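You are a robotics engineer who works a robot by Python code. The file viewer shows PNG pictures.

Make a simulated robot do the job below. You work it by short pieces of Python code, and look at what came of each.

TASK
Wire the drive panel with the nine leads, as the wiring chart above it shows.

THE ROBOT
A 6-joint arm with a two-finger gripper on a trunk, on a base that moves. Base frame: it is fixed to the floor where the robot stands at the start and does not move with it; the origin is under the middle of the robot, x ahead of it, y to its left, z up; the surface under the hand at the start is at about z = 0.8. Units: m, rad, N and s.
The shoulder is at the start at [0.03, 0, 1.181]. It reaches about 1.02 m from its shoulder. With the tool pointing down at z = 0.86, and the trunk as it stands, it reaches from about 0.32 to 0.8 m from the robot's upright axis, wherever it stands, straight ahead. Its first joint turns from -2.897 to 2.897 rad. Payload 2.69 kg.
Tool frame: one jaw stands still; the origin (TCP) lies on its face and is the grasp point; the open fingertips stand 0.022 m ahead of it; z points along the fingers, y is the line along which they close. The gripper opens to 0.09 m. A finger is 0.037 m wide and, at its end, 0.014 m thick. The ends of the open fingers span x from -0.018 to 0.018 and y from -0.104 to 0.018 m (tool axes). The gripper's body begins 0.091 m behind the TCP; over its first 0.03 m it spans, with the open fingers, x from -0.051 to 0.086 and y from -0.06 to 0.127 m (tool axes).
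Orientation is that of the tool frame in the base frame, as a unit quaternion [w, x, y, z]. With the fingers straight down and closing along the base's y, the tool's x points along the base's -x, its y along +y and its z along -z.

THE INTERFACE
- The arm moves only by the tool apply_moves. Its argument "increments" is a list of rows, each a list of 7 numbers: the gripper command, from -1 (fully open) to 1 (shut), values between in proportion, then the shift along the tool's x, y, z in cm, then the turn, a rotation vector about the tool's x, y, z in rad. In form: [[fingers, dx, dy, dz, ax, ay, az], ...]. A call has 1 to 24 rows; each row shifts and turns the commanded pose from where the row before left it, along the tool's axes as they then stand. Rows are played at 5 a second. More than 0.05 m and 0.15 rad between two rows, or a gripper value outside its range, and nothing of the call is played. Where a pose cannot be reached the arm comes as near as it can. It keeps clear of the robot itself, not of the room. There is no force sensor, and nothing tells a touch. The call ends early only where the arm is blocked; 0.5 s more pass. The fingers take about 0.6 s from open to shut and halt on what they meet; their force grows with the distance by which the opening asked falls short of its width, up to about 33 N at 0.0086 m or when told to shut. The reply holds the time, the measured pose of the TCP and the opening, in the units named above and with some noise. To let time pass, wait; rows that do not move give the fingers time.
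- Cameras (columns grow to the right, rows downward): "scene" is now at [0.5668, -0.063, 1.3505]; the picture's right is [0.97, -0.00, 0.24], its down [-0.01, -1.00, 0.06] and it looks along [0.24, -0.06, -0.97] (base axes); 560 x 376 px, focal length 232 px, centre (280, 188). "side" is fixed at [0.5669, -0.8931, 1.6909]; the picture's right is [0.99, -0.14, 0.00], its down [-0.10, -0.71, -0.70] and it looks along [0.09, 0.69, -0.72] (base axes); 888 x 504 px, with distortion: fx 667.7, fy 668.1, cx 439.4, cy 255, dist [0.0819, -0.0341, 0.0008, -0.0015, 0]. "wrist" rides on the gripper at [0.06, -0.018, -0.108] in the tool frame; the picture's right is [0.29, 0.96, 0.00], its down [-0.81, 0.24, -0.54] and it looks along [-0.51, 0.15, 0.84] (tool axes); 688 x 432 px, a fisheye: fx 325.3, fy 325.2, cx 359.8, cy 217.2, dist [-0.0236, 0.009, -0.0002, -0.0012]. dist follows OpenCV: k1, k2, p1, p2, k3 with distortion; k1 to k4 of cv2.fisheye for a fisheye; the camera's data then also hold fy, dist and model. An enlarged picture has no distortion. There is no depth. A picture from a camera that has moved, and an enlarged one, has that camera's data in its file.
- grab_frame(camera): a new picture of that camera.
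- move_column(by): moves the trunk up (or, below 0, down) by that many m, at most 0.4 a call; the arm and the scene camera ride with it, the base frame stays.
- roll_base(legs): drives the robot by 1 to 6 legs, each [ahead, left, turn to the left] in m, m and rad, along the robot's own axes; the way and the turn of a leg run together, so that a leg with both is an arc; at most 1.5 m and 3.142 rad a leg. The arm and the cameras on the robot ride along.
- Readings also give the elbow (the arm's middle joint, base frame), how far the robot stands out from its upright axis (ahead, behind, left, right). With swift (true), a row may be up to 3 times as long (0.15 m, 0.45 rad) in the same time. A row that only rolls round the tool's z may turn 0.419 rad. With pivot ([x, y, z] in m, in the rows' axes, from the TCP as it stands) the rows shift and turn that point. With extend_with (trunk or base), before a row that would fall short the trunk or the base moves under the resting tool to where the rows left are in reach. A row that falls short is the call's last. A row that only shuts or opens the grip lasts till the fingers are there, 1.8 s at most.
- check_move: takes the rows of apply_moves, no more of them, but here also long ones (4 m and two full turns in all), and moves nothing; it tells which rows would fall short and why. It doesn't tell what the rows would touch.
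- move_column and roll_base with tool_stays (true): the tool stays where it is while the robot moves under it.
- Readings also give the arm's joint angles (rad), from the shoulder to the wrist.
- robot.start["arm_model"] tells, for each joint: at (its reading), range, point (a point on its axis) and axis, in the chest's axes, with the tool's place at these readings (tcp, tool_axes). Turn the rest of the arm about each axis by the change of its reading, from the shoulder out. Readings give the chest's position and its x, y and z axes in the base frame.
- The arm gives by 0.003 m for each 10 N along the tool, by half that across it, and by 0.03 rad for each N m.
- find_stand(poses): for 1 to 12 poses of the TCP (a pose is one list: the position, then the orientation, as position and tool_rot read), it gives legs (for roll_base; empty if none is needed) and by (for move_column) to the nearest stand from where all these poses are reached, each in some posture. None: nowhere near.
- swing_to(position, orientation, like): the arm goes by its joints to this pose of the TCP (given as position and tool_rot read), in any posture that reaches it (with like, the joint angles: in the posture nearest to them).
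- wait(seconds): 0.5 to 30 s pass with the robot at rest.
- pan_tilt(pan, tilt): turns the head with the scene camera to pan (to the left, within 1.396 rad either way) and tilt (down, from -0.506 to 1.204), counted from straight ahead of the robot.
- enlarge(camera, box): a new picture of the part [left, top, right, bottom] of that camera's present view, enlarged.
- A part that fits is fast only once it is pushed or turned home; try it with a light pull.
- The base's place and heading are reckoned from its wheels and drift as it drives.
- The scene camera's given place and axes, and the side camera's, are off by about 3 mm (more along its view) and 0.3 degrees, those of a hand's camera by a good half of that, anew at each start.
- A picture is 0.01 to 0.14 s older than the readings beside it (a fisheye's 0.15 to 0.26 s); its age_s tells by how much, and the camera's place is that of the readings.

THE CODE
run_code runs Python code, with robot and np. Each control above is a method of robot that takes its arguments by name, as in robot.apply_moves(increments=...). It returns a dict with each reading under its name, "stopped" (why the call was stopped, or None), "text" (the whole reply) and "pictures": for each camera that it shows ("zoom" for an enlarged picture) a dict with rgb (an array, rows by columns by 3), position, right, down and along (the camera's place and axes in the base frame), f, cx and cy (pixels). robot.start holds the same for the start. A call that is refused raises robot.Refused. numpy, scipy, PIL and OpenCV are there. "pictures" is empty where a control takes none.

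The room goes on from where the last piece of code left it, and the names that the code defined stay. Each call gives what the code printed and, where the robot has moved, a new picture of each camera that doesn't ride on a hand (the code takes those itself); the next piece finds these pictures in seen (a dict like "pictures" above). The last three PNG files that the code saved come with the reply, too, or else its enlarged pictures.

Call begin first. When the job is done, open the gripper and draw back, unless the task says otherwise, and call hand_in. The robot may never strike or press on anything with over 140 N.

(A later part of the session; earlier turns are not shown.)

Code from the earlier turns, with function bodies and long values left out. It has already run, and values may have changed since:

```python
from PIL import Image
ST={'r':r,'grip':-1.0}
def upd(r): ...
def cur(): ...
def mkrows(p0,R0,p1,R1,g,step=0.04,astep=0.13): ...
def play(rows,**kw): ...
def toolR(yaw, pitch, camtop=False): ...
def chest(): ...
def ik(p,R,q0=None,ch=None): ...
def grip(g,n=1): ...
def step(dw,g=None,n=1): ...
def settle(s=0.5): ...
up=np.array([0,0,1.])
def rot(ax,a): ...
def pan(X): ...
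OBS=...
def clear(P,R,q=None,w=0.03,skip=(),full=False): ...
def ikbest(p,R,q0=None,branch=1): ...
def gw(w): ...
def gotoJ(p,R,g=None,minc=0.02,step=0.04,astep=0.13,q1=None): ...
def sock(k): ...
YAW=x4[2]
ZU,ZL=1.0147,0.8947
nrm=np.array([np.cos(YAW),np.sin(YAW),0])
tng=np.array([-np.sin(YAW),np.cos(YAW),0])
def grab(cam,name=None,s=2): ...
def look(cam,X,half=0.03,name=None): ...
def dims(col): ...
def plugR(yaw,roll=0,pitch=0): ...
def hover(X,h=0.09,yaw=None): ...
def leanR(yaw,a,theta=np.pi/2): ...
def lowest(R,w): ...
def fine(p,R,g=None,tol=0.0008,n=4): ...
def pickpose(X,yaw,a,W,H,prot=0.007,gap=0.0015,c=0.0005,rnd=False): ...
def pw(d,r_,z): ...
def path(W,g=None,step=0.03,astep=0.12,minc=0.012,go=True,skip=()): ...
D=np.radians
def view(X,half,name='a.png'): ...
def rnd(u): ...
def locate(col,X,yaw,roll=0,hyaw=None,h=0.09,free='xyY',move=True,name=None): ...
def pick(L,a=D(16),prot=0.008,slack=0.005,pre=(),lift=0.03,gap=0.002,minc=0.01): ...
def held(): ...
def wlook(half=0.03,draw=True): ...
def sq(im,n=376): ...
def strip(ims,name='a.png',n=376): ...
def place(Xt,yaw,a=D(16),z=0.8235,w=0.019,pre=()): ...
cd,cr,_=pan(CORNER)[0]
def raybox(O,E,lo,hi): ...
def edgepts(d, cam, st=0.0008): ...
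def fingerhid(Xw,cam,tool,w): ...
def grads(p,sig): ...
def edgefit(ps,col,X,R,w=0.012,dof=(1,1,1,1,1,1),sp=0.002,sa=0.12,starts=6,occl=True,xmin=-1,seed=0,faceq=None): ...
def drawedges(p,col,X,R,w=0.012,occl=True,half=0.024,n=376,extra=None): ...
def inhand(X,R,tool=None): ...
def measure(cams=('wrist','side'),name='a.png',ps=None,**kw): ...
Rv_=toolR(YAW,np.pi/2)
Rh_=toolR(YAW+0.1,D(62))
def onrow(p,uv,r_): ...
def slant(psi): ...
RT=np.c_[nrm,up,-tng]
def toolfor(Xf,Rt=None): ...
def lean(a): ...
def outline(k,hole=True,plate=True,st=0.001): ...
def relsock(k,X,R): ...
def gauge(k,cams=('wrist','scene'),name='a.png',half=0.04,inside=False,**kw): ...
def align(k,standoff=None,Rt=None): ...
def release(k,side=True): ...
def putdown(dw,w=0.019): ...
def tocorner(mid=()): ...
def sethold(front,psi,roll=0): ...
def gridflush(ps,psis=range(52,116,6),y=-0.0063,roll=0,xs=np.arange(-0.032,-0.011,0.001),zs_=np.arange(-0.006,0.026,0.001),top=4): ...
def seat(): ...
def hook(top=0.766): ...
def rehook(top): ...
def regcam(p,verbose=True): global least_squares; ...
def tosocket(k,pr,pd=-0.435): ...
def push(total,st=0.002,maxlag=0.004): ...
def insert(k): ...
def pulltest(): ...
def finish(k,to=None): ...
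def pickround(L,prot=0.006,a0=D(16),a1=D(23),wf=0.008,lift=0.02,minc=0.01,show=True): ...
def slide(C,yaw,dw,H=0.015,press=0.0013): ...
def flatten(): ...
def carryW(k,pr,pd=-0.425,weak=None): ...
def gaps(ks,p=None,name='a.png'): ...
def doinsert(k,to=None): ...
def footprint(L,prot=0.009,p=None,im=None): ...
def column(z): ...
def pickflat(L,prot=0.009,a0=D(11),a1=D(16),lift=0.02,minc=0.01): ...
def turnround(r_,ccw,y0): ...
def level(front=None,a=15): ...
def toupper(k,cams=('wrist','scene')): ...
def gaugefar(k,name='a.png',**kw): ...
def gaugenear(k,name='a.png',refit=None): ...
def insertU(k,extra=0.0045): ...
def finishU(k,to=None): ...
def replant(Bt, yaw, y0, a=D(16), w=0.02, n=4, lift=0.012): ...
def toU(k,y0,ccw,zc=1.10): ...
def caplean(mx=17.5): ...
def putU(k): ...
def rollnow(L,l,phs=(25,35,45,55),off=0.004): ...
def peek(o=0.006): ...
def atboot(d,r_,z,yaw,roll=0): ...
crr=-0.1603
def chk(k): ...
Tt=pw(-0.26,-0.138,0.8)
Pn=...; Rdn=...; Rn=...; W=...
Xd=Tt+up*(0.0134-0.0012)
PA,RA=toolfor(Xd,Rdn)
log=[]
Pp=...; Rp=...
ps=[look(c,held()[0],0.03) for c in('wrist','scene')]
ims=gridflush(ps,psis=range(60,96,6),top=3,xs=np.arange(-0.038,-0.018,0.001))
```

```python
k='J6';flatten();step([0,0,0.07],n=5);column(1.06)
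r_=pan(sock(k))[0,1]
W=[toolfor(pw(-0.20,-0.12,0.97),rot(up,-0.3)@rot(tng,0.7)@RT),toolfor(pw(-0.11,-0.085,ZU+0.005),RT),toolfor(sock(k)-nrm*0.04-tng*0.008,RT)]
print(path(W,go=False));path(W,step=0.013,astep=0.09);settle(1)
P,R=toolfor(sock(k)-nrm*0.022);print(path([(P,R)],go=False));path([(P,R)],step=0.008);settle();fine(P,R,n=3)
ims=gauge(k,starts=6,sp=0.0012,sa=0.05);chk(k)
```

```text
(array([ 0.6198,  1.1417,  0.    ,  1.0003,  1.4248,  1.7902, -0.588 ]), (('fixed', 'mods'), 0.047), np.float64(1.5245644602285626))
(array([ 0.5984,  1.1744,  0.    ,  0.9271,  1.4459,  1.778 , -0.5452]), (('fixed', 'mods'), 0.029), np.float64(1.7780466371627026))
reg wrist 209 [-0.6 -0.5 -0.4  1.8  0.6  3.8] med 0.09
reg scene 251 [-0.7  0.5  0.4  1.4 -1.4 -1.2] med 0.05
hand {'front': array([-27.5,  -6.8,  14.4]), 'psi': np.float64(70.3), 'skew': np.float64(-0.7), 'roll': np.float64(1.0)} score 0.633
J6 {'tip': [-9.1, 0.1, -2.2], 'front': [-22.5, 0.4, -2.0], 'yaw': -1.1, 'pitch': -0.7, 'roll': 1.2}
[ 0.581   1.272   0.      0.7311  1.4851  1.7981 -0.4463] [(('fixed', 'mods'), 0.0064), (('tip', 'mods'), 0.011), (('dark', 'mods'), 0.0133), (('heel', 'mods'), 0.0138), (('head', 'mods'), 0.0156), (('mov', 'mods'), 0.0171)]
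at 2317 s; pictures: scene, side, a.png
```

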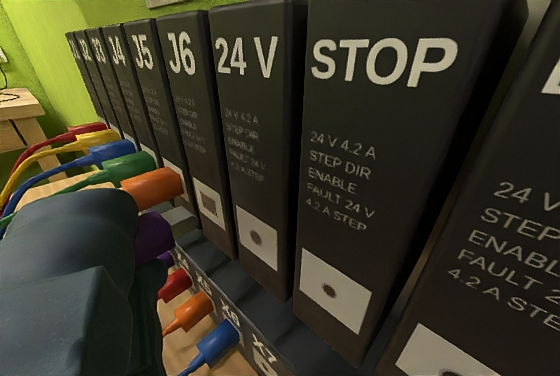

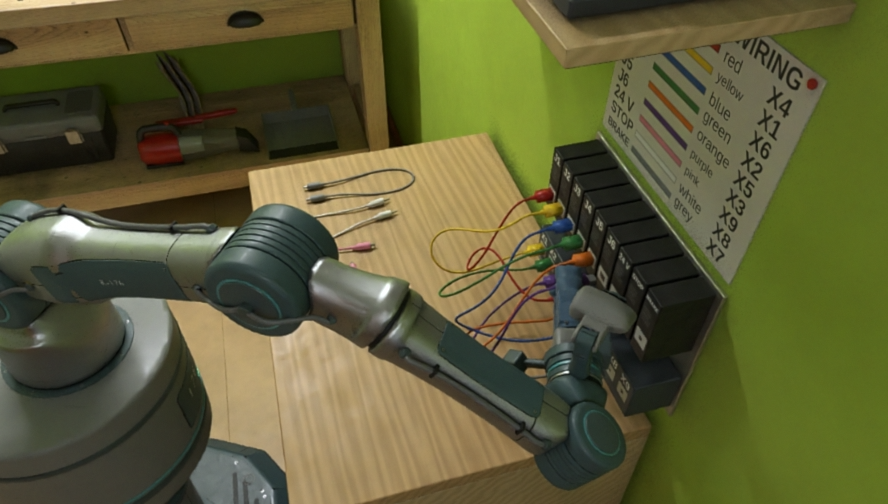

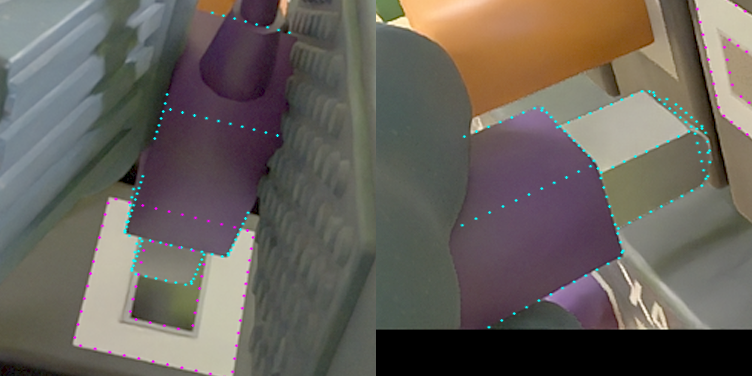

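```python
align(k,0.005);ims=gauge(k,name=None,starts=3,sp=0.001,sa=0.03);ims=insert(k)
```

```text
reg wrist 195 [-0.6 -0.1 -0.8  1.3  0.5  3.5] med 0.09
reg scene 220 [-0.7  0.4  0.3  0.4 -1.2 -1. ] med 0.05
hand {'front': array([-26.5,  -6.7,  13.8]), 'psi': np.float64(69.7), 'skew': np.float64(-0.8), 'roll': np.float64(0.4)} score 0.673
J6 {'tip': [-4.7, 0.6, -0.2], 'front': [-18.1, 0.5, -0.1], 'yaw': 0.4, 'pitch': -0.3, 'roll': -0.9}
-0.3>-0.5 1.3>0.6 3.0>1.1 4.7>3.4 6.4>4.8 8.0>6.3 | lat -0.2 z -0.2 open 0.0114
10.0>7.3 12.0>5.9 14.0>9.4 15.9>12.5 17.9>12.7 | lat -0.5 z -0.5 open 0.0114
reg wrist 163 [ 0.4 -0.2 -0.6  1.6  1.6  1.3] med 0.09
reg scene 133 [-0.4  0.2 -0.1 -0.9 -1.4 -1.1] med 0.03
hand {'front': array([-27.4,  -6.1,  14.3]), 'psi': np.float64(69.1), 'skew': np.float64(-0.2), 'roll': np.float64(1.6)} score 0.593
J6 {'tip': [13.6, 0.1, 0.2], 'front': [0.2, -0.2, 0.1], 'yaw': 1.0, 'pitch': 0.5, 'roll': 1.2}
at 2330 s; pictures: scene, side, a.png
```

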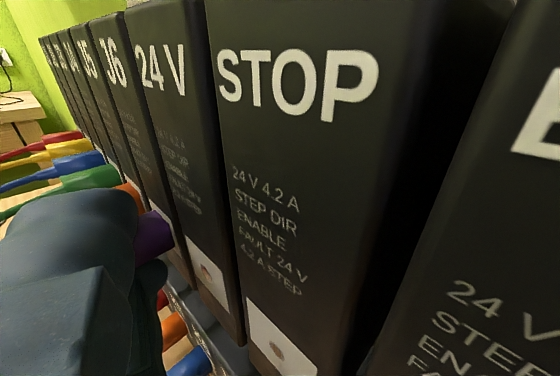

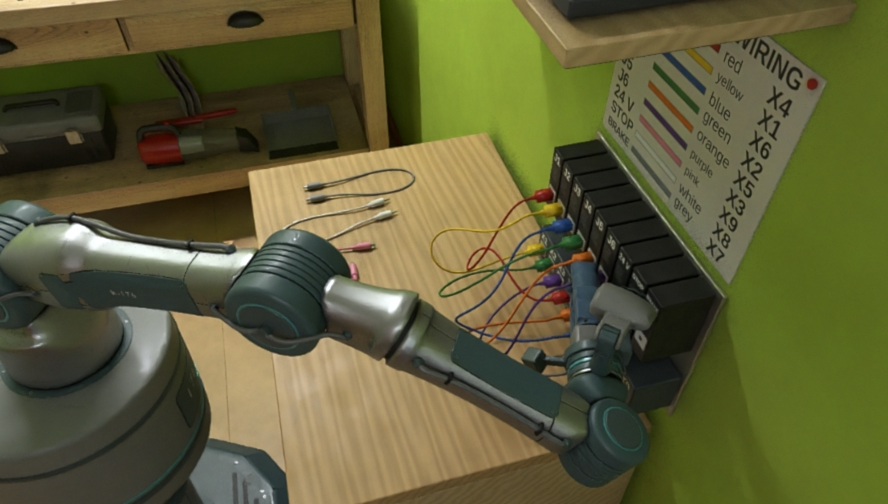

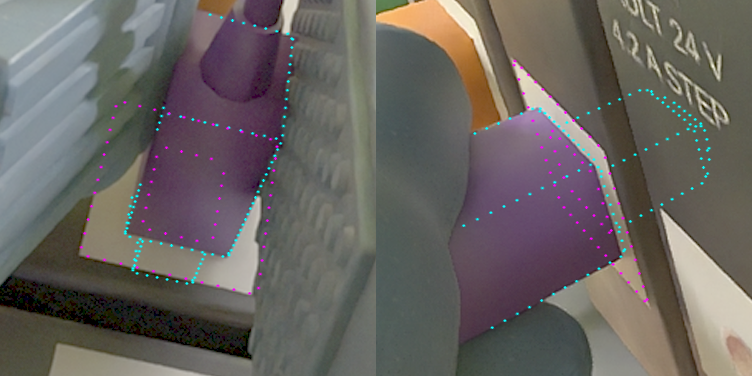

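```python
ok=finish(k,to=pw(-0.32,-0.08,1.09));print(ok)
if ok:
    ims=gaps(['J4','J5','J6']);p=view(pw(-0.1,0.0,0.94),0.15,'b.png')
```

```text
16.0>12.7 14.2>12.6 12.3>12.6 10.5>12.3 | lat -0.1 z -0.5 open 0.0114
13.1>12.3 15.7>12.4 | lat -0.3 z -0.4 open 0.0114
13.0>12.4 | lat -0.2 z -0.4 open 0.0114
give 0.3
True
depth of shoulder (mm) {'J4': -0.1, 'J5': -0.2, 'J6': -0.1}
at 2347 s; pictures: scene, side, a.png, b.png
```

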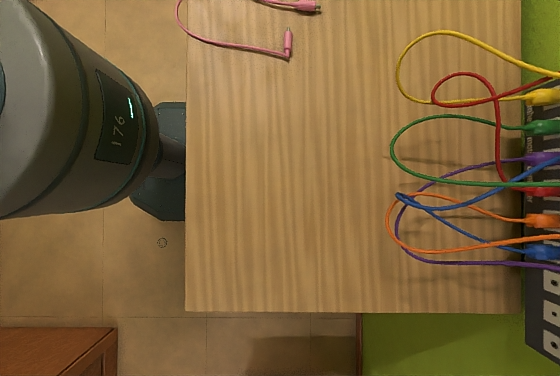

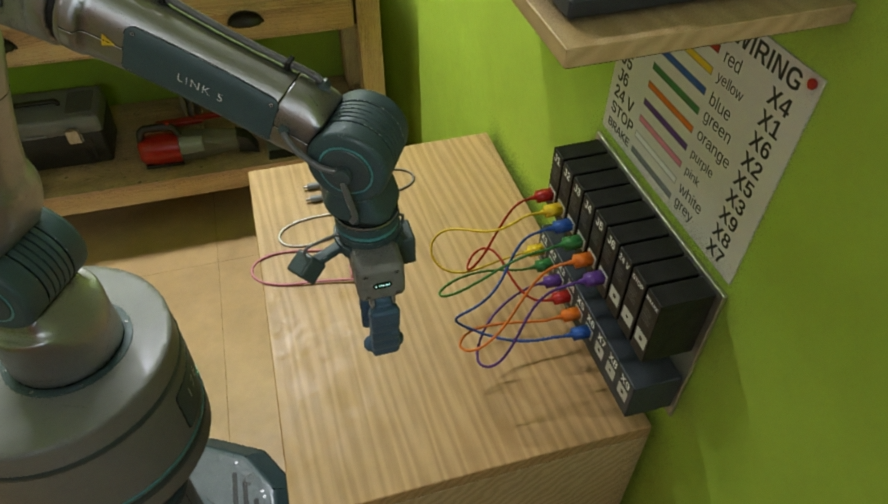

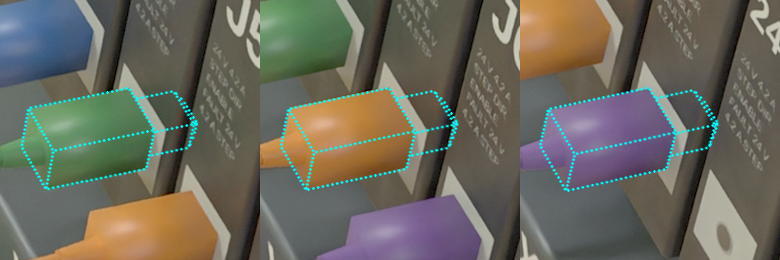

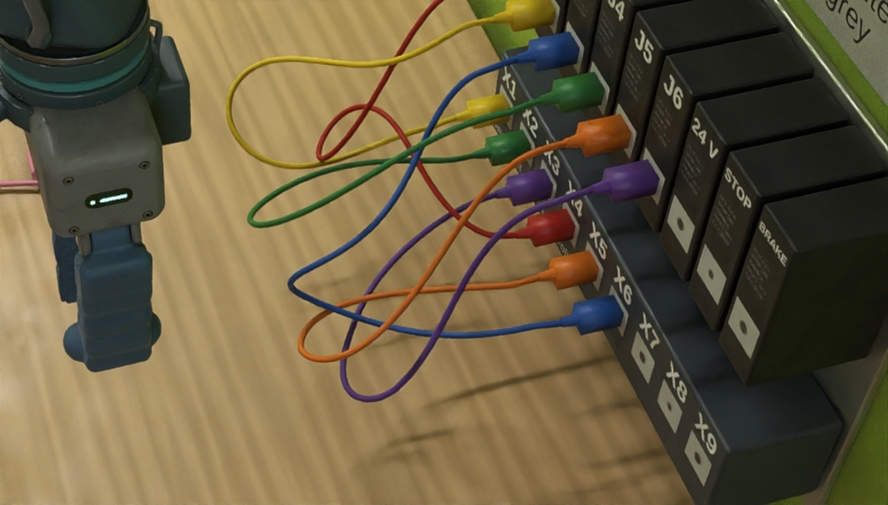

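```python
ch=chest();print(pan(np.array(ch[0])))
def roundhold(psi,c=(-0.009,0.0052),back=0.004,col='grey'):
    e=np.array([-np.sin(psi),0,np.cos(psi)]);W_=dims(col)['W'];ST['hold']=dict(col=col);sethold(np.array([c[0],-W_/2+0.0005,c[1]])+e*(0.026-back),psi)
for kk in('X7','X8','X9','24V','STOP','BRAKE'):
    for psi in(55,62,70):
        roundhold(D(psi));out=[]
        for ln in(0,20,40,65,90):
            P,R=toolfor(sock(kk),lean(D(ln)));best=None
            for zc in(0.98,1.05,1.12,1.2):
                ch2=(np.array([ch[0][0],ch[0][1],zc]),)+tuple(ch[1:])
                q,e=ik(P,R,np.array([0.6,1.1,0,0.9,1.4-D(ln)*0.8,1.6,-0.5]),ch2)
                if e<3e-4 and (best is None or q[3]>best[0]): best=(q[3],q[5],zc)
            c=clear(P,R,None,0.013)
            out.append(f'{ln}:'+('--' if best is None else f'e{best[0]:.2f} w{best[1]:.2f} z{best[2]}')+f' c{c[1]*1000:.0f}{c[0][0][:2]}')
        print(kk,psi,' | '.join(out))
ST['hold']=None
```

```text
[[-0.7671  0.1537  1.0567]]
X7 55 0:e1.05 w1.59 z0.98 c5fi | 20:e1.13 w1.39 z0.98 c5fi | 40:e1.23 w1.11 z1.05 c5fi | 65:e1.40 w0.74 z1.05 c5fi | 90:e1.55 w0.24 z1.12 c5fi
X7 62 0:e0.85 w1.69 z0.98 c6fi | 20:e0.95 w1.51 z0.98 c6fi | 40:e1.08 w1.23 z1.05 c6fi | 65:e1.28 w0.78 z1.12 c6fi | 90:e1.45 w0.36 z1.12 c6fi
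X7 70 0:e0.48 w1.83 z0.98 c8fi | 20:e0.66 w1.67 z0.98 c8fi | 40:e0.87 w1.39 z1.05 c8fi | 65:e1.12 w0.94 z1.12 c8fi | 90:e1.32 w0.56 z1.12 c8fi
X8 55 0:e0.91 w1.62 z0.98 c5fi | 20:e1.00 w1.44 z0.98 c5fi | 40:e1.12 w1.17 z1.05 c5fi | 65:e1.32 w0.79 z1.05 c5fi | 90:e1.49 w0.29 z1.12 c5fi
X8 62 0:e0.64 w1.74 z0.98 c6fi | 20:e0.78 w1.57 z0.98 c6fi | 40:e0.95 w1.29 z1.05 c6fi | 65:e1.19 w0.84 z1.12 c6fi | 90:e1.39 w0.41 z1.12 c6fi
X8 70 0:-- c8fi | 20:-- c8fi | 40:e0.69 w1.47 z1.05 c8fi | 65:e1.02 w1.00 z1.12 c8fi | 90:e1.26 w0.60 z1.12 c8fi
X9 55 0:e0.71 w1.66 z0.98 c5fi | 20:e0.83 w1.50 z0.98 c5fi | 40:e0.99 w1.23 z1.05 c5fi | 65:e1.22 w0.85 z1.05 c5fi | 90:e1.42 w0.34 z1.12 c5fi
X9 62 0:-- c6fi | 20:e0.52 w1.65 z0.98 c6fi | 40:e0.79 w1.37 z1.05 c6fi | 65:e1.09 w0.90 z1.12 c6fi | 90:e1.32 w0.46 z1.12 c6fi
X9 70 0:-- c8fi | 20:-- c8fi | 40:e0.36 w1.61 z1.05 c8fi | 65:e0.90 w1.08 z1.12 c8fi | 90:e1.18 w0.65 z1.12 c8fi
24V 55 0:e1.08 w1.59 z1.05 c5fi | 20:e1.12 w1.39 z1.12 c5fi | 40:e1.24 w1.14 z1.12 c5fi | 65:e1.40 w0.71 z1.2 c5fi | 90:e1.55 w0.28 z1.2 c5fi
24V 62 0:e0.88 w1.70 z1.05 c6fi | 20:e0.94 w1.50 z1.12 c6fi | 40:e1.08 w1.26 z1.12 c6fi | 65:e1.29 w0.82 z1.2 c6fi | 90:e1.45 w0.42 z1.2 c6fi
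24V 70 0:e0.54 w1.83 z1.05 c8fi | 20:e0.66 w1.66 z1.12 c8fi | 40:e0.86 w1.36 z1.2 c8fi | 65:e1.12 w0.98 z1.2 c8fi | 90:e1.32 w0.62 z1.2 c8fi
STOP 55 0:e0.94 w1.63 z1.05 c5fi | 20:e0.99 w1.44 z1.12 c5fi | 40:e1.13 w1.20 z1.12 c5fi | 65:e1.32 w0.77 z1.2 c5fi | 90:e1.49 w0.33 z1.2 c5fi
STOP 62 0:e0.68 w1.74 z1.05 c6fi | 20:e0.77 w1.56 z1.12 c6fi | 40:e0.95 w1.33 z1.12 c6fi | 65:e1.20 w0.88 z1.2 c6fi | 90:e1.39 w0.46 z1.2 c6fi
STOP 70 0:-- c8fi | 20:-- c8fi | 40:e0.68 w1.45 z1.2 c8fi | 65:e1.02 w1.05 z1.2 c8fi | 90:e1.25 w0.66 z1.2 c8fi
BRAKE 55 0:e0.75 w1.66 z1.05 c5fi | 20:e0.83 w1.49 z1.12 c5fi | 40:e0.99 w1.26 z1.12 c5fi | 65:e1.23 w0.82 z1.2 c5fi | 90:e1.43 w0.38 z1.2 c5fi
BRAKE 62 0:-- c6fi | 20:e0.51 w1.64 z1.12 c6fi | 40:e0.78 w1.40 z1.12 c6fi | 65:e1.09 w0.94 z1.2 c6fi | 90:e1.32 w0.51 z1.2 c6fi
BRAKE 70 0:-- c8fi | 20:-- c8fi | 40:e0.33 w1.59 z1.2 c8fi | 65:e0.90 w1.12 z1.2 c8fi | 90:e1.18 w0.71 z1.2 c8fi
at 2347 s; pictures: none, as the robot has not moved
```

```python
print(np.round(Rv_,3),np.round(Rh_,3),np.degrees(np.arcsin(-Rh_[2,2])))
column(1.12)
gotoJ(pw(-0.36,0.15,1.09),toolR(YAW,np.pi/2));hover(pw(-0.33,0.44,0.8),0.16,YAW)
p=grab('scene','b.png')
Lr=locate('grey',pw(-0.375,0.52,0.8),YAW+np.pi,hyaw=YAW,h=0.08);Image.fromarray(footprint(Lr,0.006)).save('a.png')
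```

```text
[[-0.99  -0.139  0.   ]
 [-0.139  0.99   0.   ]
 [-0.     0.    -1.   ]] [[-0.858 -0.237  0.456]
 [-0.209  0.971  0.111]
 [-0.469  0.    -0.883]] 62.0
grey {'x': 0.4428, 'y': 0.1892, 'z': 0.8065, 'Y': 3.2864, 'r': 0.0, 'p': 0.0, 'rms': 0.1818} [-0.355   0.5187  0.8065]
at 2357 s; pictures: scene, side, b.png, a.png
```

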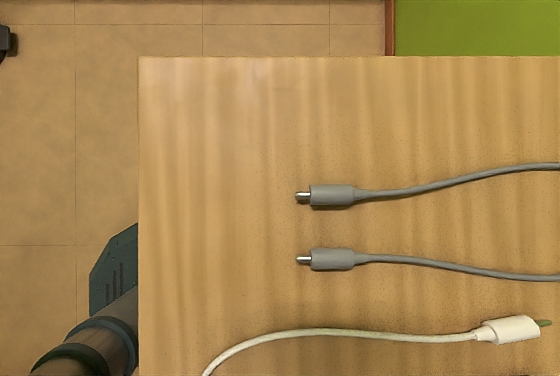

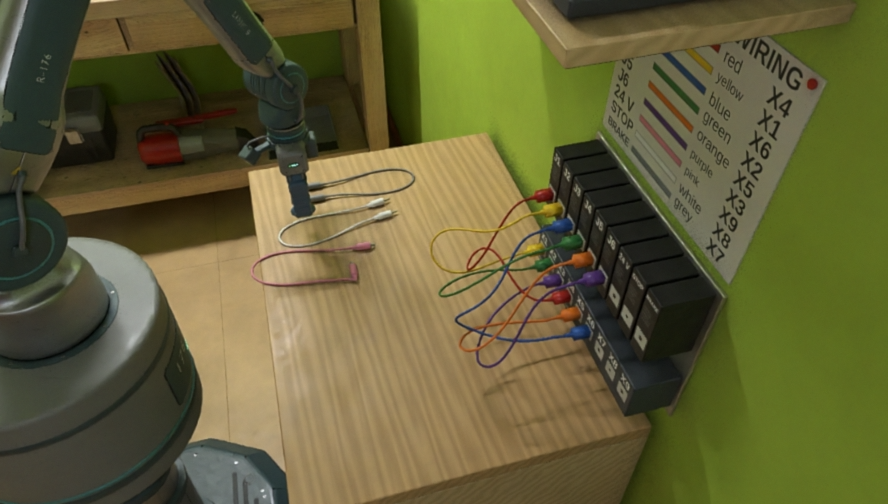

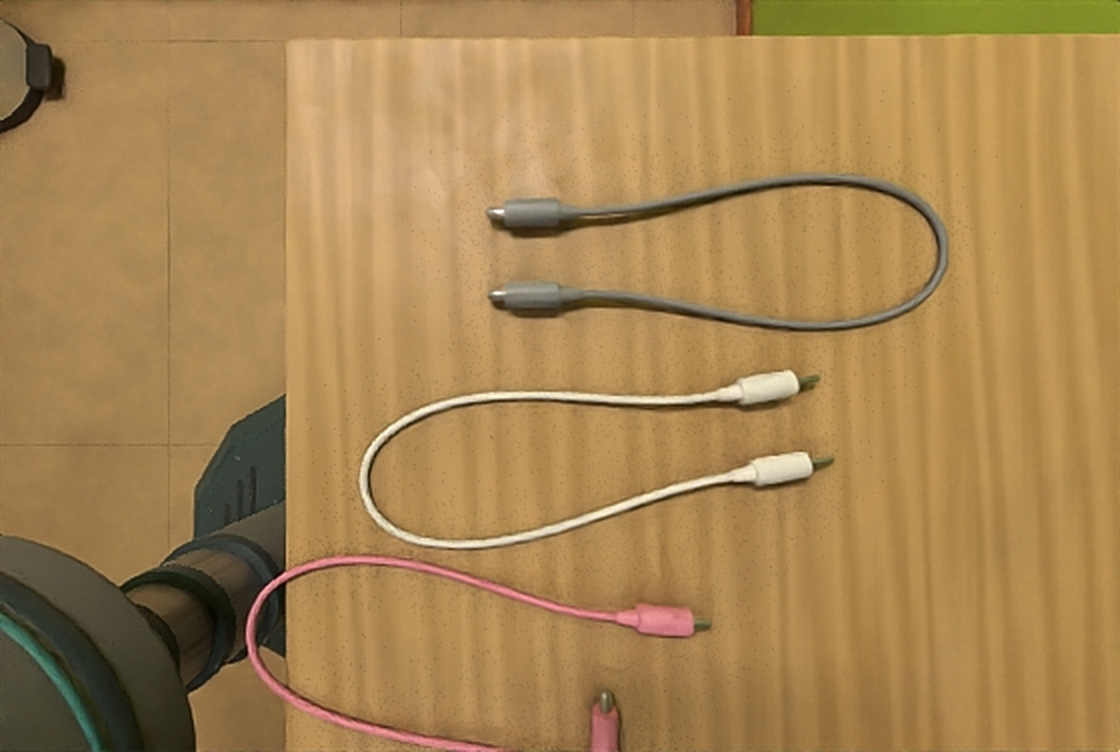

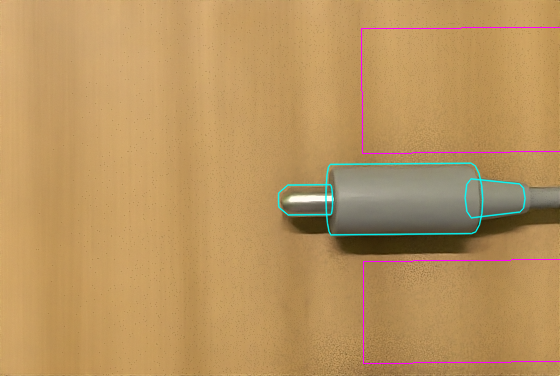

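```python
for a in(16,23):
    P,R=pickpose(Lr['X'],Lr['yaw'],D(a),0.013,0.013,0.008,0.001,0,True);q=ikbest(P,R);print(q,clear(P,R,q,0.014,full=True)[:3])
ims=pickround(Lr,prot=0.008);strip(ims);print(ST['r']['joint angles'])
```

```text
[-0.8037  0.9166  0.      1.6236 -0.2656  0.8192 -2.1457] [(('fixed', 'table'), 0.0), (('tip', 'table'), 0.003), (('heel', 'table'), 0.0035)]
[-0.8366  0.9707  0.      1.5354 -0.3267  0.962  -2.0837] [(('heel', 'table'), -0.0011), (('tip', 'table'), -0.0001), (('fixed', 'table'), 0.0)]
err [ 0.0003 -0.0009 -0.0003] [-0.0004 -0.0014  0.0014] opening 0.0095 0.0095 0.0095
[-0.838, 0.927, 0.0, 1.555, -0.318, 0.984, -2.094]
at 2376 s; pictures: scene, side, a.png
```

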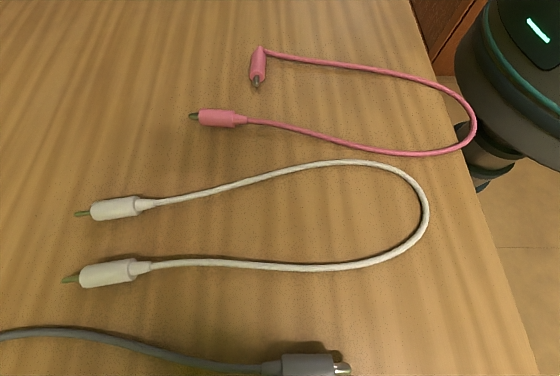

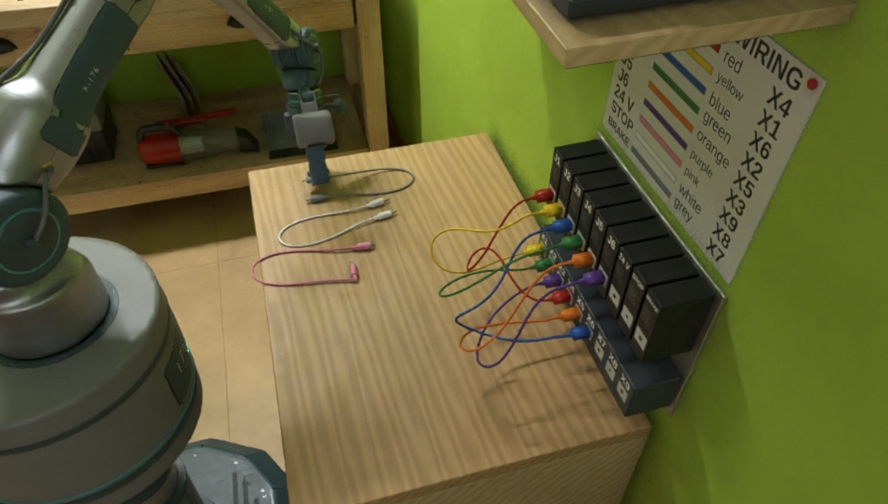

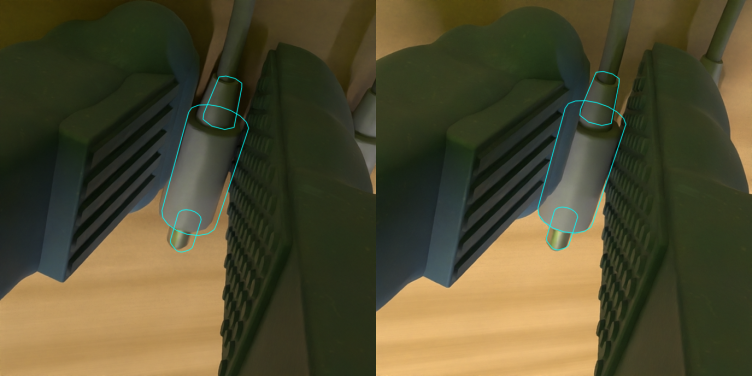

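```python
def seatround(Ps,Rs,wl=None,z1=0.8135):
    W_=dims(ST['hold']['col'])['W'];Ps=np.array([Ps[0],Ps[1],0.8275])
    path([(Ps,Rs)],step=0.006,minc=-0.01);settle();e=fine(Ps,Rs,n=4,tol=0.0005)
    step([0,0,0.8205-cur()[0][2]],n=3);settle();log=[(float(round((cur()[0][2]-0.8)*1000,1)),ST['r']['opening'])]
    w=ST['r']['opening']
    for i in range(12):
        # let the jaw give way as the plug climbs in
        g=gw(min(W_-0.0022,max(0.0075,ST['r']['opening']-0.0012)))
        if g<ST['grip']-0.068: ST['grip']=g
        r0=step([0,0,-0.0014]);r=settle();z=cur()[0][2];log.append((float(round((z-0.8)*1000,1)),r['opening']))
        if r0['stopped'] or z<z1 or (len(log)>3 and z<0.8152 and log[-2][0]-log[-1][0]<0.25) or (len(log)>5 and log[-5][0]-log[-1][0]<0.8): break
    print('seat',e,log,np.round((cur()[0]-Ps)@Rs[:,:2]*1000,1))
Rs=toolR(YAW+np.pi/2,np.pi/2);Ps=pw(cd-0.0018,0.545,0.84)
W=[(pw(-0.40,0.53,0.85),leanR(YAW+0.75*np.pi,D(12))),(Ps+[0,0,0.005],Rs)]
print(path(W,go=False));path(W,step=0.008,astep=0.07);settle();print(ST['r']['opening'])
seatround(Ps,Rs)
ims=[wlook(0.025)[1],view(held()[0],0.03,None)['rgb']];strip(ims)
```

```text
(array([-0.9637,  0.6817,  0.    ,  2.0486,  0.0048,  0.4085, -0.6171]), (('fixed', 'table'), 0.0203), np.float64(0.4085133499677193))
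0.0095
seat [-0.0008 -0.001   0.0018] [(22.2, 0.0095), (19.2, 0.0095), (19.1, 0.0095), (19.0, 0.0095), (19.3, 0.0095), (19.2, 0.0092)] [-0.5 -1. ]
at 2393 s; pictures: scene, side, a.png
```

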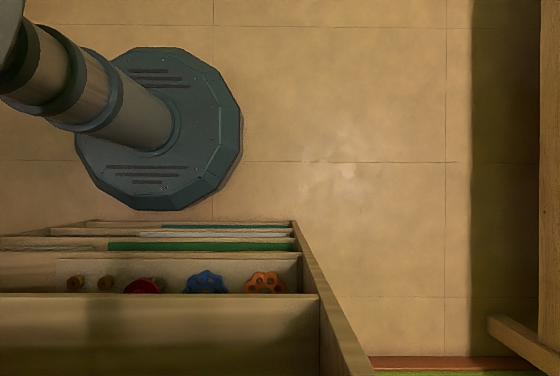

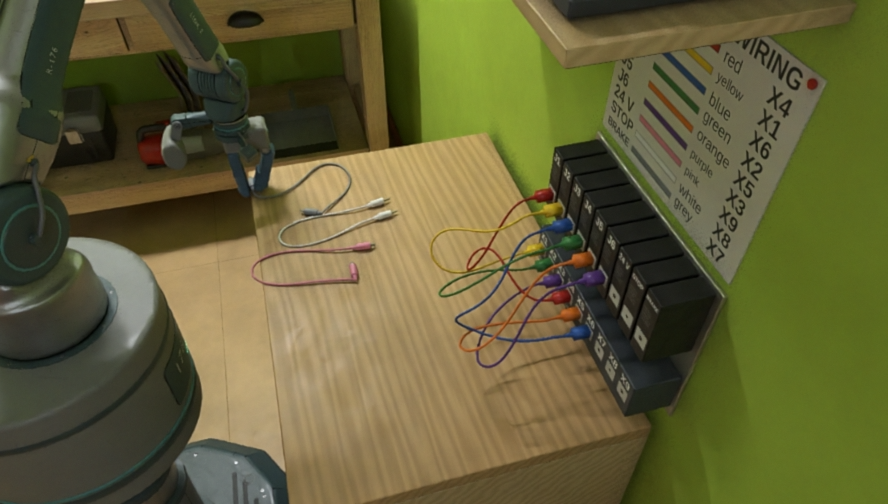

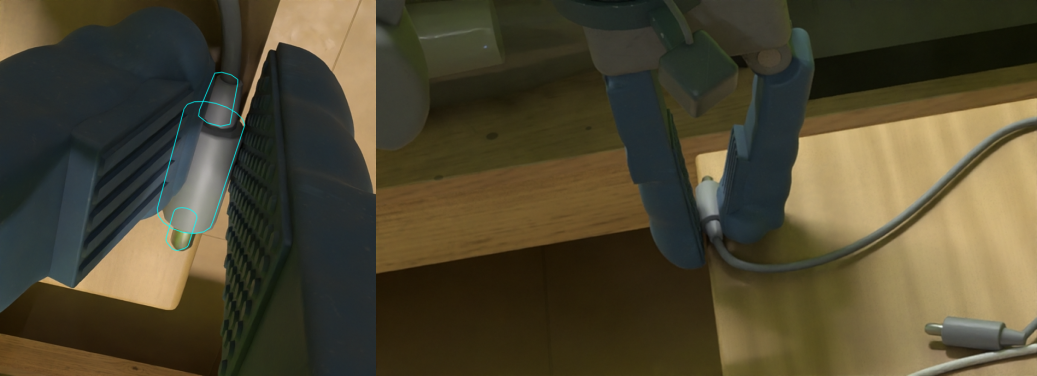

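```python
def regrip(W_):
    grip(gw(W_+0.001),2);settle();z=cur()[0][2]
    step([0,0,0.8122-z],n=4);settle();z1=cur()[0][2]
    if z1>0.8140: step([0,0,-0.0015]);settle()
    z2=cur()[0][2];im=look('wrist',held()[0],0.025)['rgb']
    o1=grip(gw(W_-0.004),2)['opening'];o2=grip(1,2)['opening'];step([0,0,0.015],n=3);settle(1);print('z',z,z1,z2,'opening',o1,o2,ST['r']['opening']);return im
step([0,0,0.0048],n=3);settle();print(cur()[0][2])
ims=[regrip(0.013)]
sethold([ST['hold']['X'][0],-0.006,0.007],D(90));upd(robot.pan_tilt(pan=-0.45,tilt=0.55))
ims+=gridflush([look(c,held()[0],0.03) for c in('wrist','scene')],psis=range(78,104,6),top=3,xs=np.arange(-0.036,-0.016,0.001));strip(ims)
```

```text
0.8194
z 0.8194 0.814 0.814 opening 0.0116 0.0112 0.0112
in hand {'front': array([-29.5,  -6.5,   6.1]), 'psi': np.float64(91.8), 'skew': np.float64(-0.3), 'roll': np.float64(0.0)} score 0.618
at 2403 s; pictures: scene, side, a.png
```

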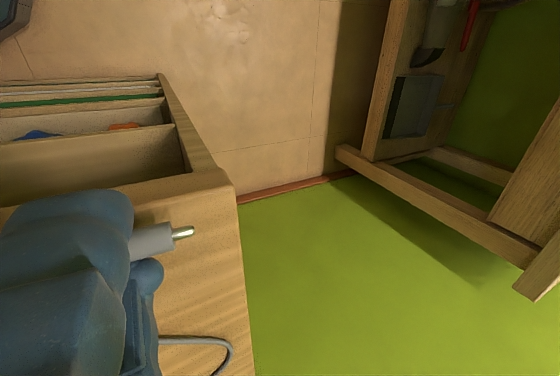

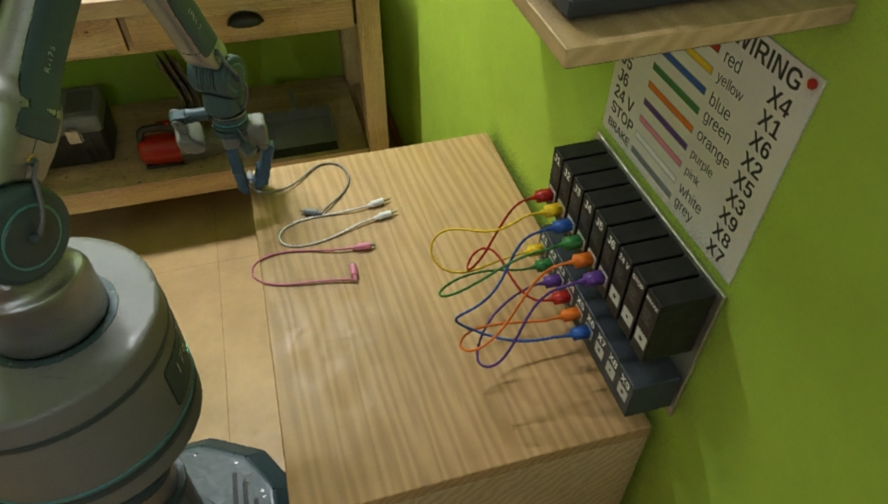

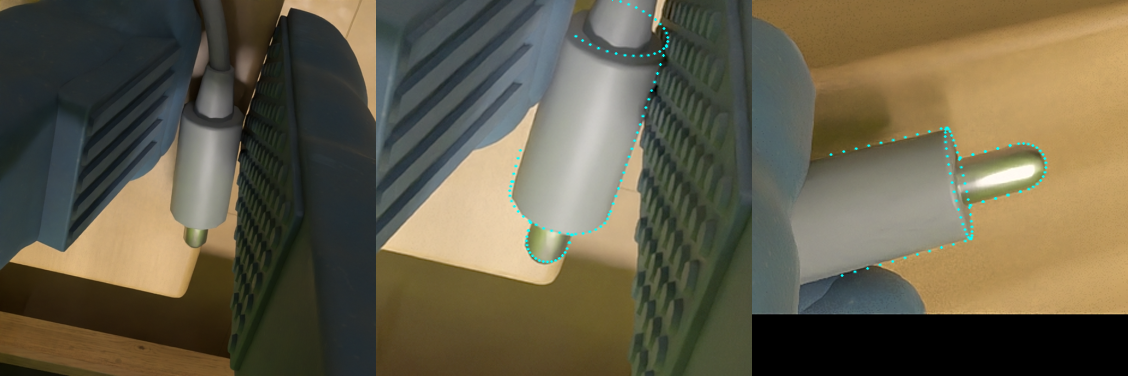

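```python
column(1.18)
def hangcorner(mid):
    W=list(mid)+[(pw(-0.53,0.60,1.275),leanR(YAW,0,D(60)))]
    print(path(W,go=False));path(W,step=0.016);settle(3)
    path([(pw(-0.54,0.60,0.89),leanR(YAW,0,D(72)))],step=0.02);settle(1)
hangcorner([(pw(-0.41,0.54,1.0),leanR(YAW+1.2,0,D(80))),(pw(-0.39,0.52,1.29),leanR(YAW+0.6,0,D(55)))])
Tf=pw(cd,0.565,0.787);Rf=plugR(YAW+0.1)
l_=dims('grey')['l'];P,R=toolfor(Tf-Rf[:,0]*(l_+0.010),Rf)
W=[(P-nrm*0.015+up*0.05,R),(P-nrm*0.012,R),(P,R)];print(path(W,go=False));path(W,step=0.012,minc=0.008);settle();print(fine(P,R,n=3))
ims=measure(('wrist','scene'),name=None,starts=4,sp=0.001,sa=0.04);strip(ims);p=grab('wrist','b.png',1);print(ST['r']['opening'])
```

```text
(array([-1.3677,  0.1145,  0.    ,  1.8271, -0.5656,  1.1451,  1.5875]), (('fixed', 'table'), 0.0294), np.float64(0.27930495161752156))
(array([-1.0589,  0.9413,  0.    ,  1.9821,  0.1235,  0.2357,  0.8276]), (('mov', 'table'), 0.0283), np.float64(0.22162938926997788))
[0.0002 0.0012 0.0011]
in hand {'front': array([-31.4,  -5. ,   5.7]), 'psi': np.float64(90.8), 'skew': np.float64(-1.7), 'roll': np.float64(0.0)} score 0.618 t 1.1
0.0112
at 2432 s; pictures: scene, side, a.png, b.png
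```

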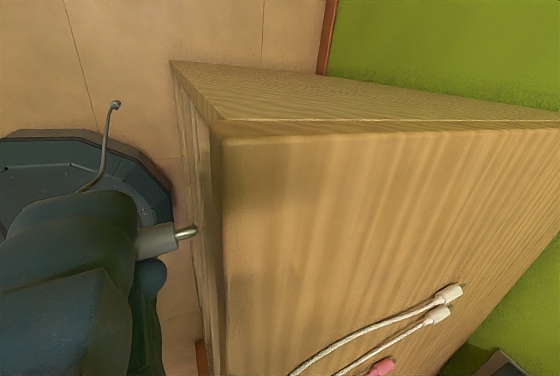

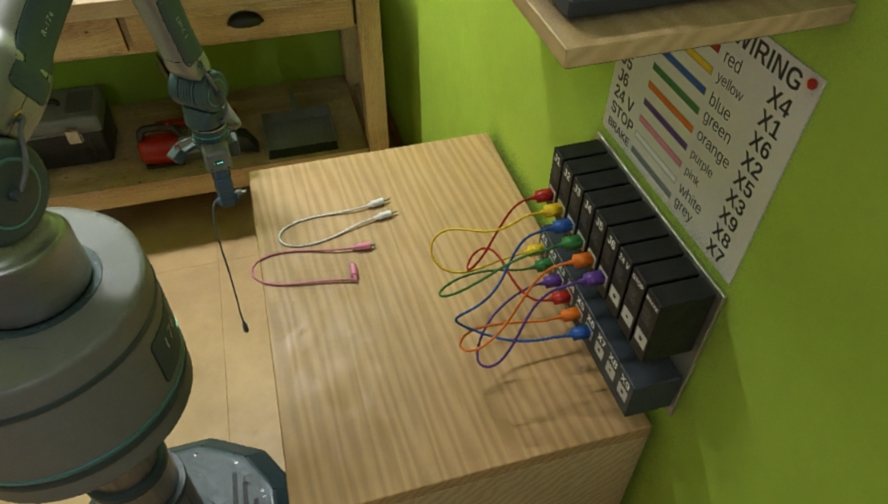

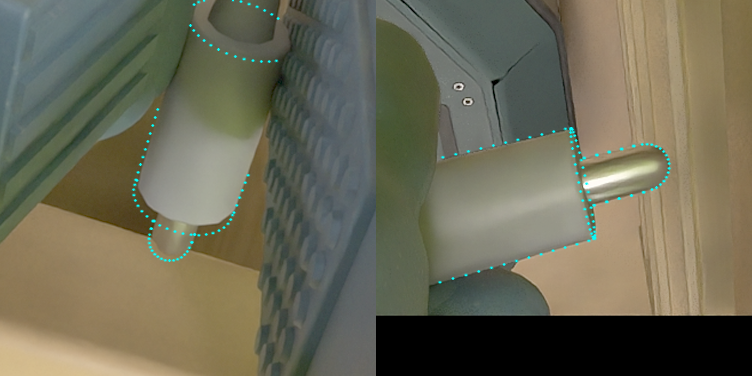

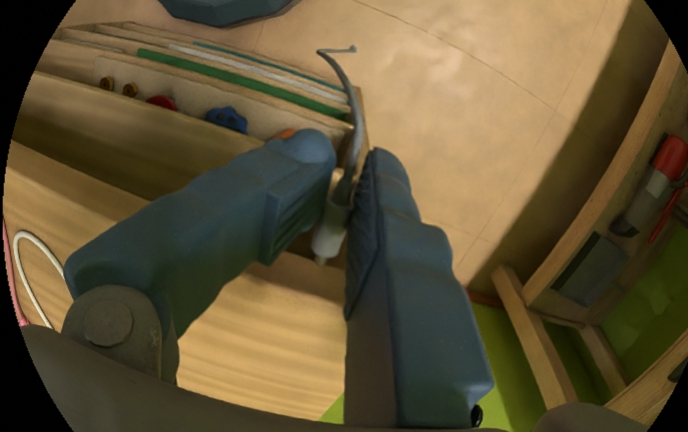

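```python
def tippress(T,Rf,psi1,ahead=0.0175,wl=None,press=0.002,n=6,c=None):
    # T: where the tip touches, Rf: plug frame (x into the surface)
    col=ST['hold']['col'];d=dims(col);H=ST['hold'];e=H['R'][:,0];psi0=np.arctan2(-e[0],e[2]);y=H['X'][1]
    a0=(-0.010-H['X'][0])/np.sin(psi0);cp=np.array([H['X'][0],y,H['X'][2]])-a0*np.array([-np.sin(psi0),0,np.cos(psi0)])
    def pose(f,pr):
        ps=psi0+(psi1-psi0)*f;sethold(cp+(a0+(ahead-a0)*f)*np.array([-np.sin(ps),0,np.cos(ps)]),ps);return toolfor(T-Rf[:,0]*(d['l']-pr),Rf)
    Pp,Rp=pose(0,-0.004);fine(Pp,Rp,n=2);P0=cur()[0];PA,RA=pose(0,press)
    play(mkrows(Pp,Rp,PA,RA,ST['grip'],0.002,0.04));settle();log=[np.round((cur()[0]-PA)@Rf*1000,1).tolist()]
    grip(gw(ST['r']['opening']-0.0031 if wl is None else wl),2);Pp,Rp=PA,RA
    for f in np.arange(1,n+1)/n:
        PB,RB=pose(f,press);r0=play(mkrows(Pp,Rp,PB,RB,ST['grip'],0.002,0.04));settle();Pp,Rp=PB,RB;log.append(np.round((cur()[0]-PB)@Rf*1000,1).tolist())
        if r0['stopped']: break
    o=ST['r']['opening'];grip(1,1);step(-Rf[:,0]*0.025,n=4);settle();print(log,o,ST['r']['opening'])
sethold([-0.030,-0.006,0.006],D(91))
tippress(pw(cd,0.565,0.783),Rf,D(60),press=0.003)
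ims=gridflush([look(c,held()[0],0.03) for c in('wrist','scene')],psis=range(54,96,6),top=3,xs=np.arange(-0.034,-0.016,0.001));strip(ims)
```

```text
[[-3.9, -0.3, 1.0], [-3.2, 0.1, -1.7], [-2.9, 0.0, -1.1], [-1.3, -0.5, -0.9], [-2.7, -0.1, 0.2], [-2.7, 0.9, -0.4], [-3.3, 1.1, 0.4]] 0.0115 0.0111
in hand {'front': array([-27.8,  -6.6,  11.5]), 'psi': np.float64(75.6), 'skew': np.float64(-0.7), 'roll': np.float64(-0.0)} score 0.574
at 2447 s; pictures: scene, side, a.png
```

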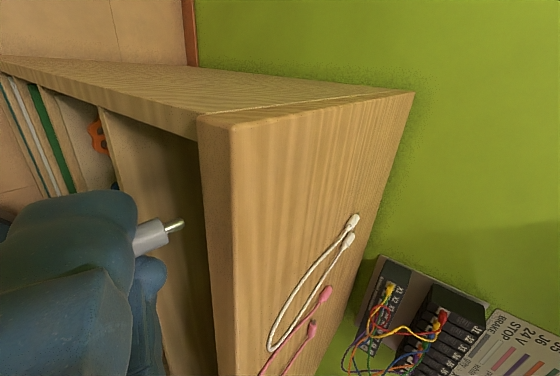

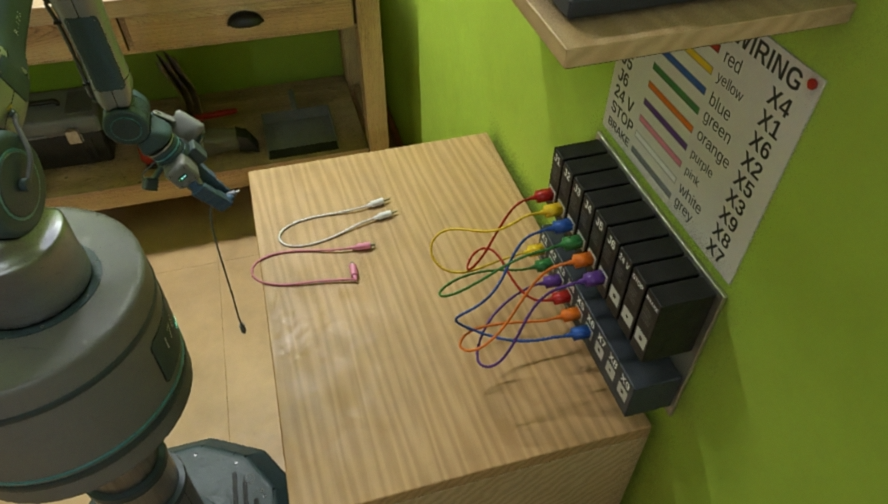

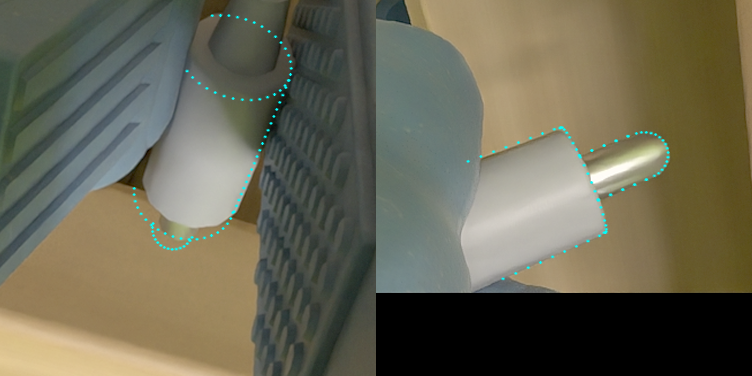

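```python
ims=measure(('wrist','scene'),name=None,starts=10,sp=0.0015,sa=0.08)
h_=ST['hold'];e_=h_['R'][:,0];sethold([h_['X'][0],-0.006,h_['X'][2]],np.arctan2(-e_[0],e_[2]))
tippress(pw(cd,0.565,0.783),Rf,D(54),ahead=0.017,press=0.0035,wl=0.0086,n=5)
sethold([-0.025,-0.006,0.015],D(62))
ims+=gridflush([look(c,held()[0],0.03) for c in('wrist','scene')],psis=range(48,80,5),top=4,xs=np.arange(-0.032,-0.016,0.001));strip(ims,n=300)
```

```text
in hand {'front': array([-27.8,  -6.5,  11.6]), 'psi': np.float64(76.1), 'skew': np.float64(-0.5), 'roll': np.float64(-0.0)} score 0.582 t 2.4
[[-2.5, 1.3, -0.7], [-2.9, 0.8, -1.1], [-1.9, 0.2, -1.2], [-1.9, 2.8, 0.2], [-1.3, 2.8, -0.9], [-1.6, 4.8, 1.1]] 0.0119 0.011
in hand {'front': array([-23.2,  -6.6,  17.5]), 'psi': np.float64(65.3), 'skew': np.float64(-3.8), 'roll': np.float64(0.5)} score 0.637
at 2462 s; pictures: scene, side, a.png
```

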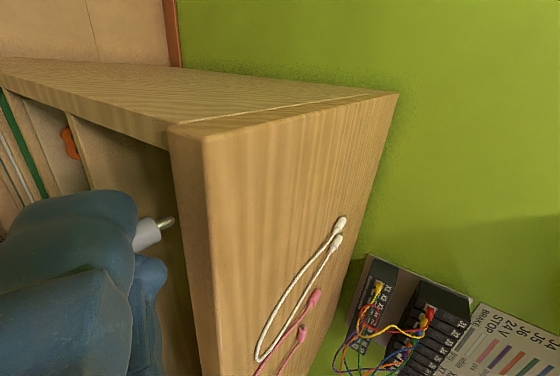

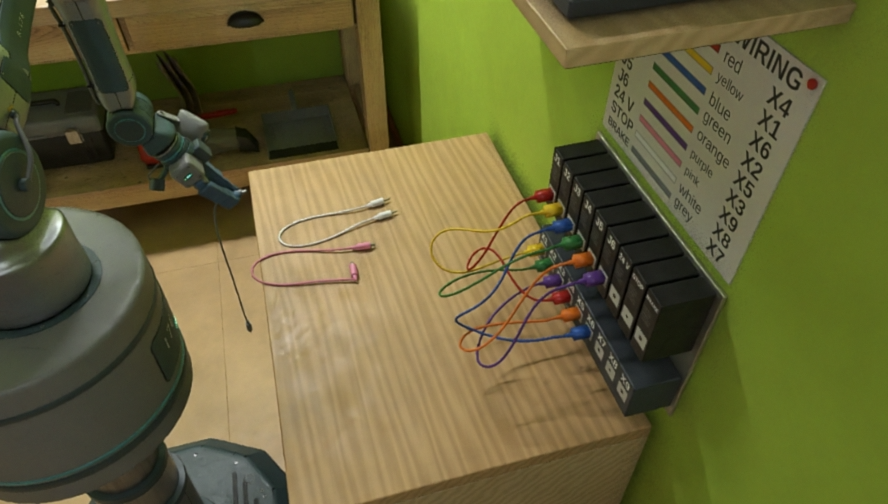

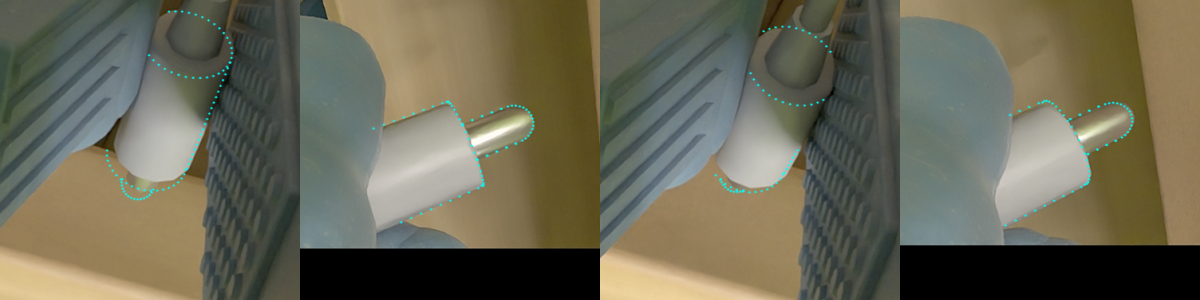

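```python
def carryR(k,pr,ln,pd=-0.43):
    r_=pan(sock(k))[0,1];rr=min(r_-0.03,-0.11);Rk=lean(D(ln));l2=max(ln,35)
    W1=[toolfor(pw(cd-0.03,0.57,1.0),lean(D(90))),toolfor(pw(cd-0.02,0.57,1.28),lean(D(90)))]
    W2=[toolfor(pw(-0.36,0.40,1.29),rot(up,0.3)@lean(D(80))),toolfor(pw(pd+0.08,pr,1.28),rot(up,0.1)@lean(D(l2)))]
    W3=[toolfor(pw(pd+0.08,pr,1.21),rot(up,0.1)@lean(D(l2))),toolfor(pw(pd+0.15,pr*0.7+rr*0.3,1.18),lean(D(l2))),toolfor(pw(pd+0.23,pr*0.2+rr*0.8,1.09),lean(D(l2))),toolfor(pw(-0.12,rr,0.975),lean(D((l2+ln)/2))),toolfor(pw(-0.05,r_-0.008,ZL+0.006),Rk)]
    return W1,W2,W3,Rk
sethold([-0.0232,-0.006,0.0168],D(64));k='X7'
W1,W2,W3,Rk=carryR(k,-0.005,18)
print(path(W1+W2,go=False));path(W1,step=0.025);path(W2,step=0.018);upd(robot.pan_tilt(pan=-0.45,tilt=0.5));settle(4)
p=grab('side','b.png',1)
path(W3[:1],step=0.011);path(W3[1:3],step=0.011);column(1.03);print(path(W3[3:],go=False));path(W3[3:],step=0.011);settle(1)
P,R=toolfor(sock(k)-nrm*0.019,Rk);path([(P,R)],step=0.01);settle();fine(P,R,n=3)
ims=gauge(k,starts=8,sp=0.0015,sa=0.06)
```

```text
(array([ 0.8978,  0.18  ,  0.    ,  1.951 ,  0.8743,  1.626 , -1.0062]), (('fixed', 'table'), 0.0223), np.float64(0.4805043623367656))
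(array([ 0.6637,  1.1438,  0.    ,  1.0563,  1.229 ,  1.5573, -0.7967]), (('mov', 'table'), 0.0652), np.float64(1.5172941178877994))
reg wrist 213 [-0.4 -0.5 -1.   2.1  0.9  1.3] med 0.05
reg scene 179 [-0.7  0.1 -0.1  0.2 -1.5 -0.6] med 0.02
hand {'front': array([-22. ,  -6.7,  18. ]), 'psi': np.float64(64.9), 'skew': np.float64(-0.9), 'roll': np.float64(-0.0)} score 0.646
X7 {'tip': [-10.4, 1.0, -0.8], 'front': [-19.9, 1.1, -0.7], 'yaw': -0.7, 'pitch': -0.7}
at 2503 s; pictures: scene, side, b.png, a.png
```

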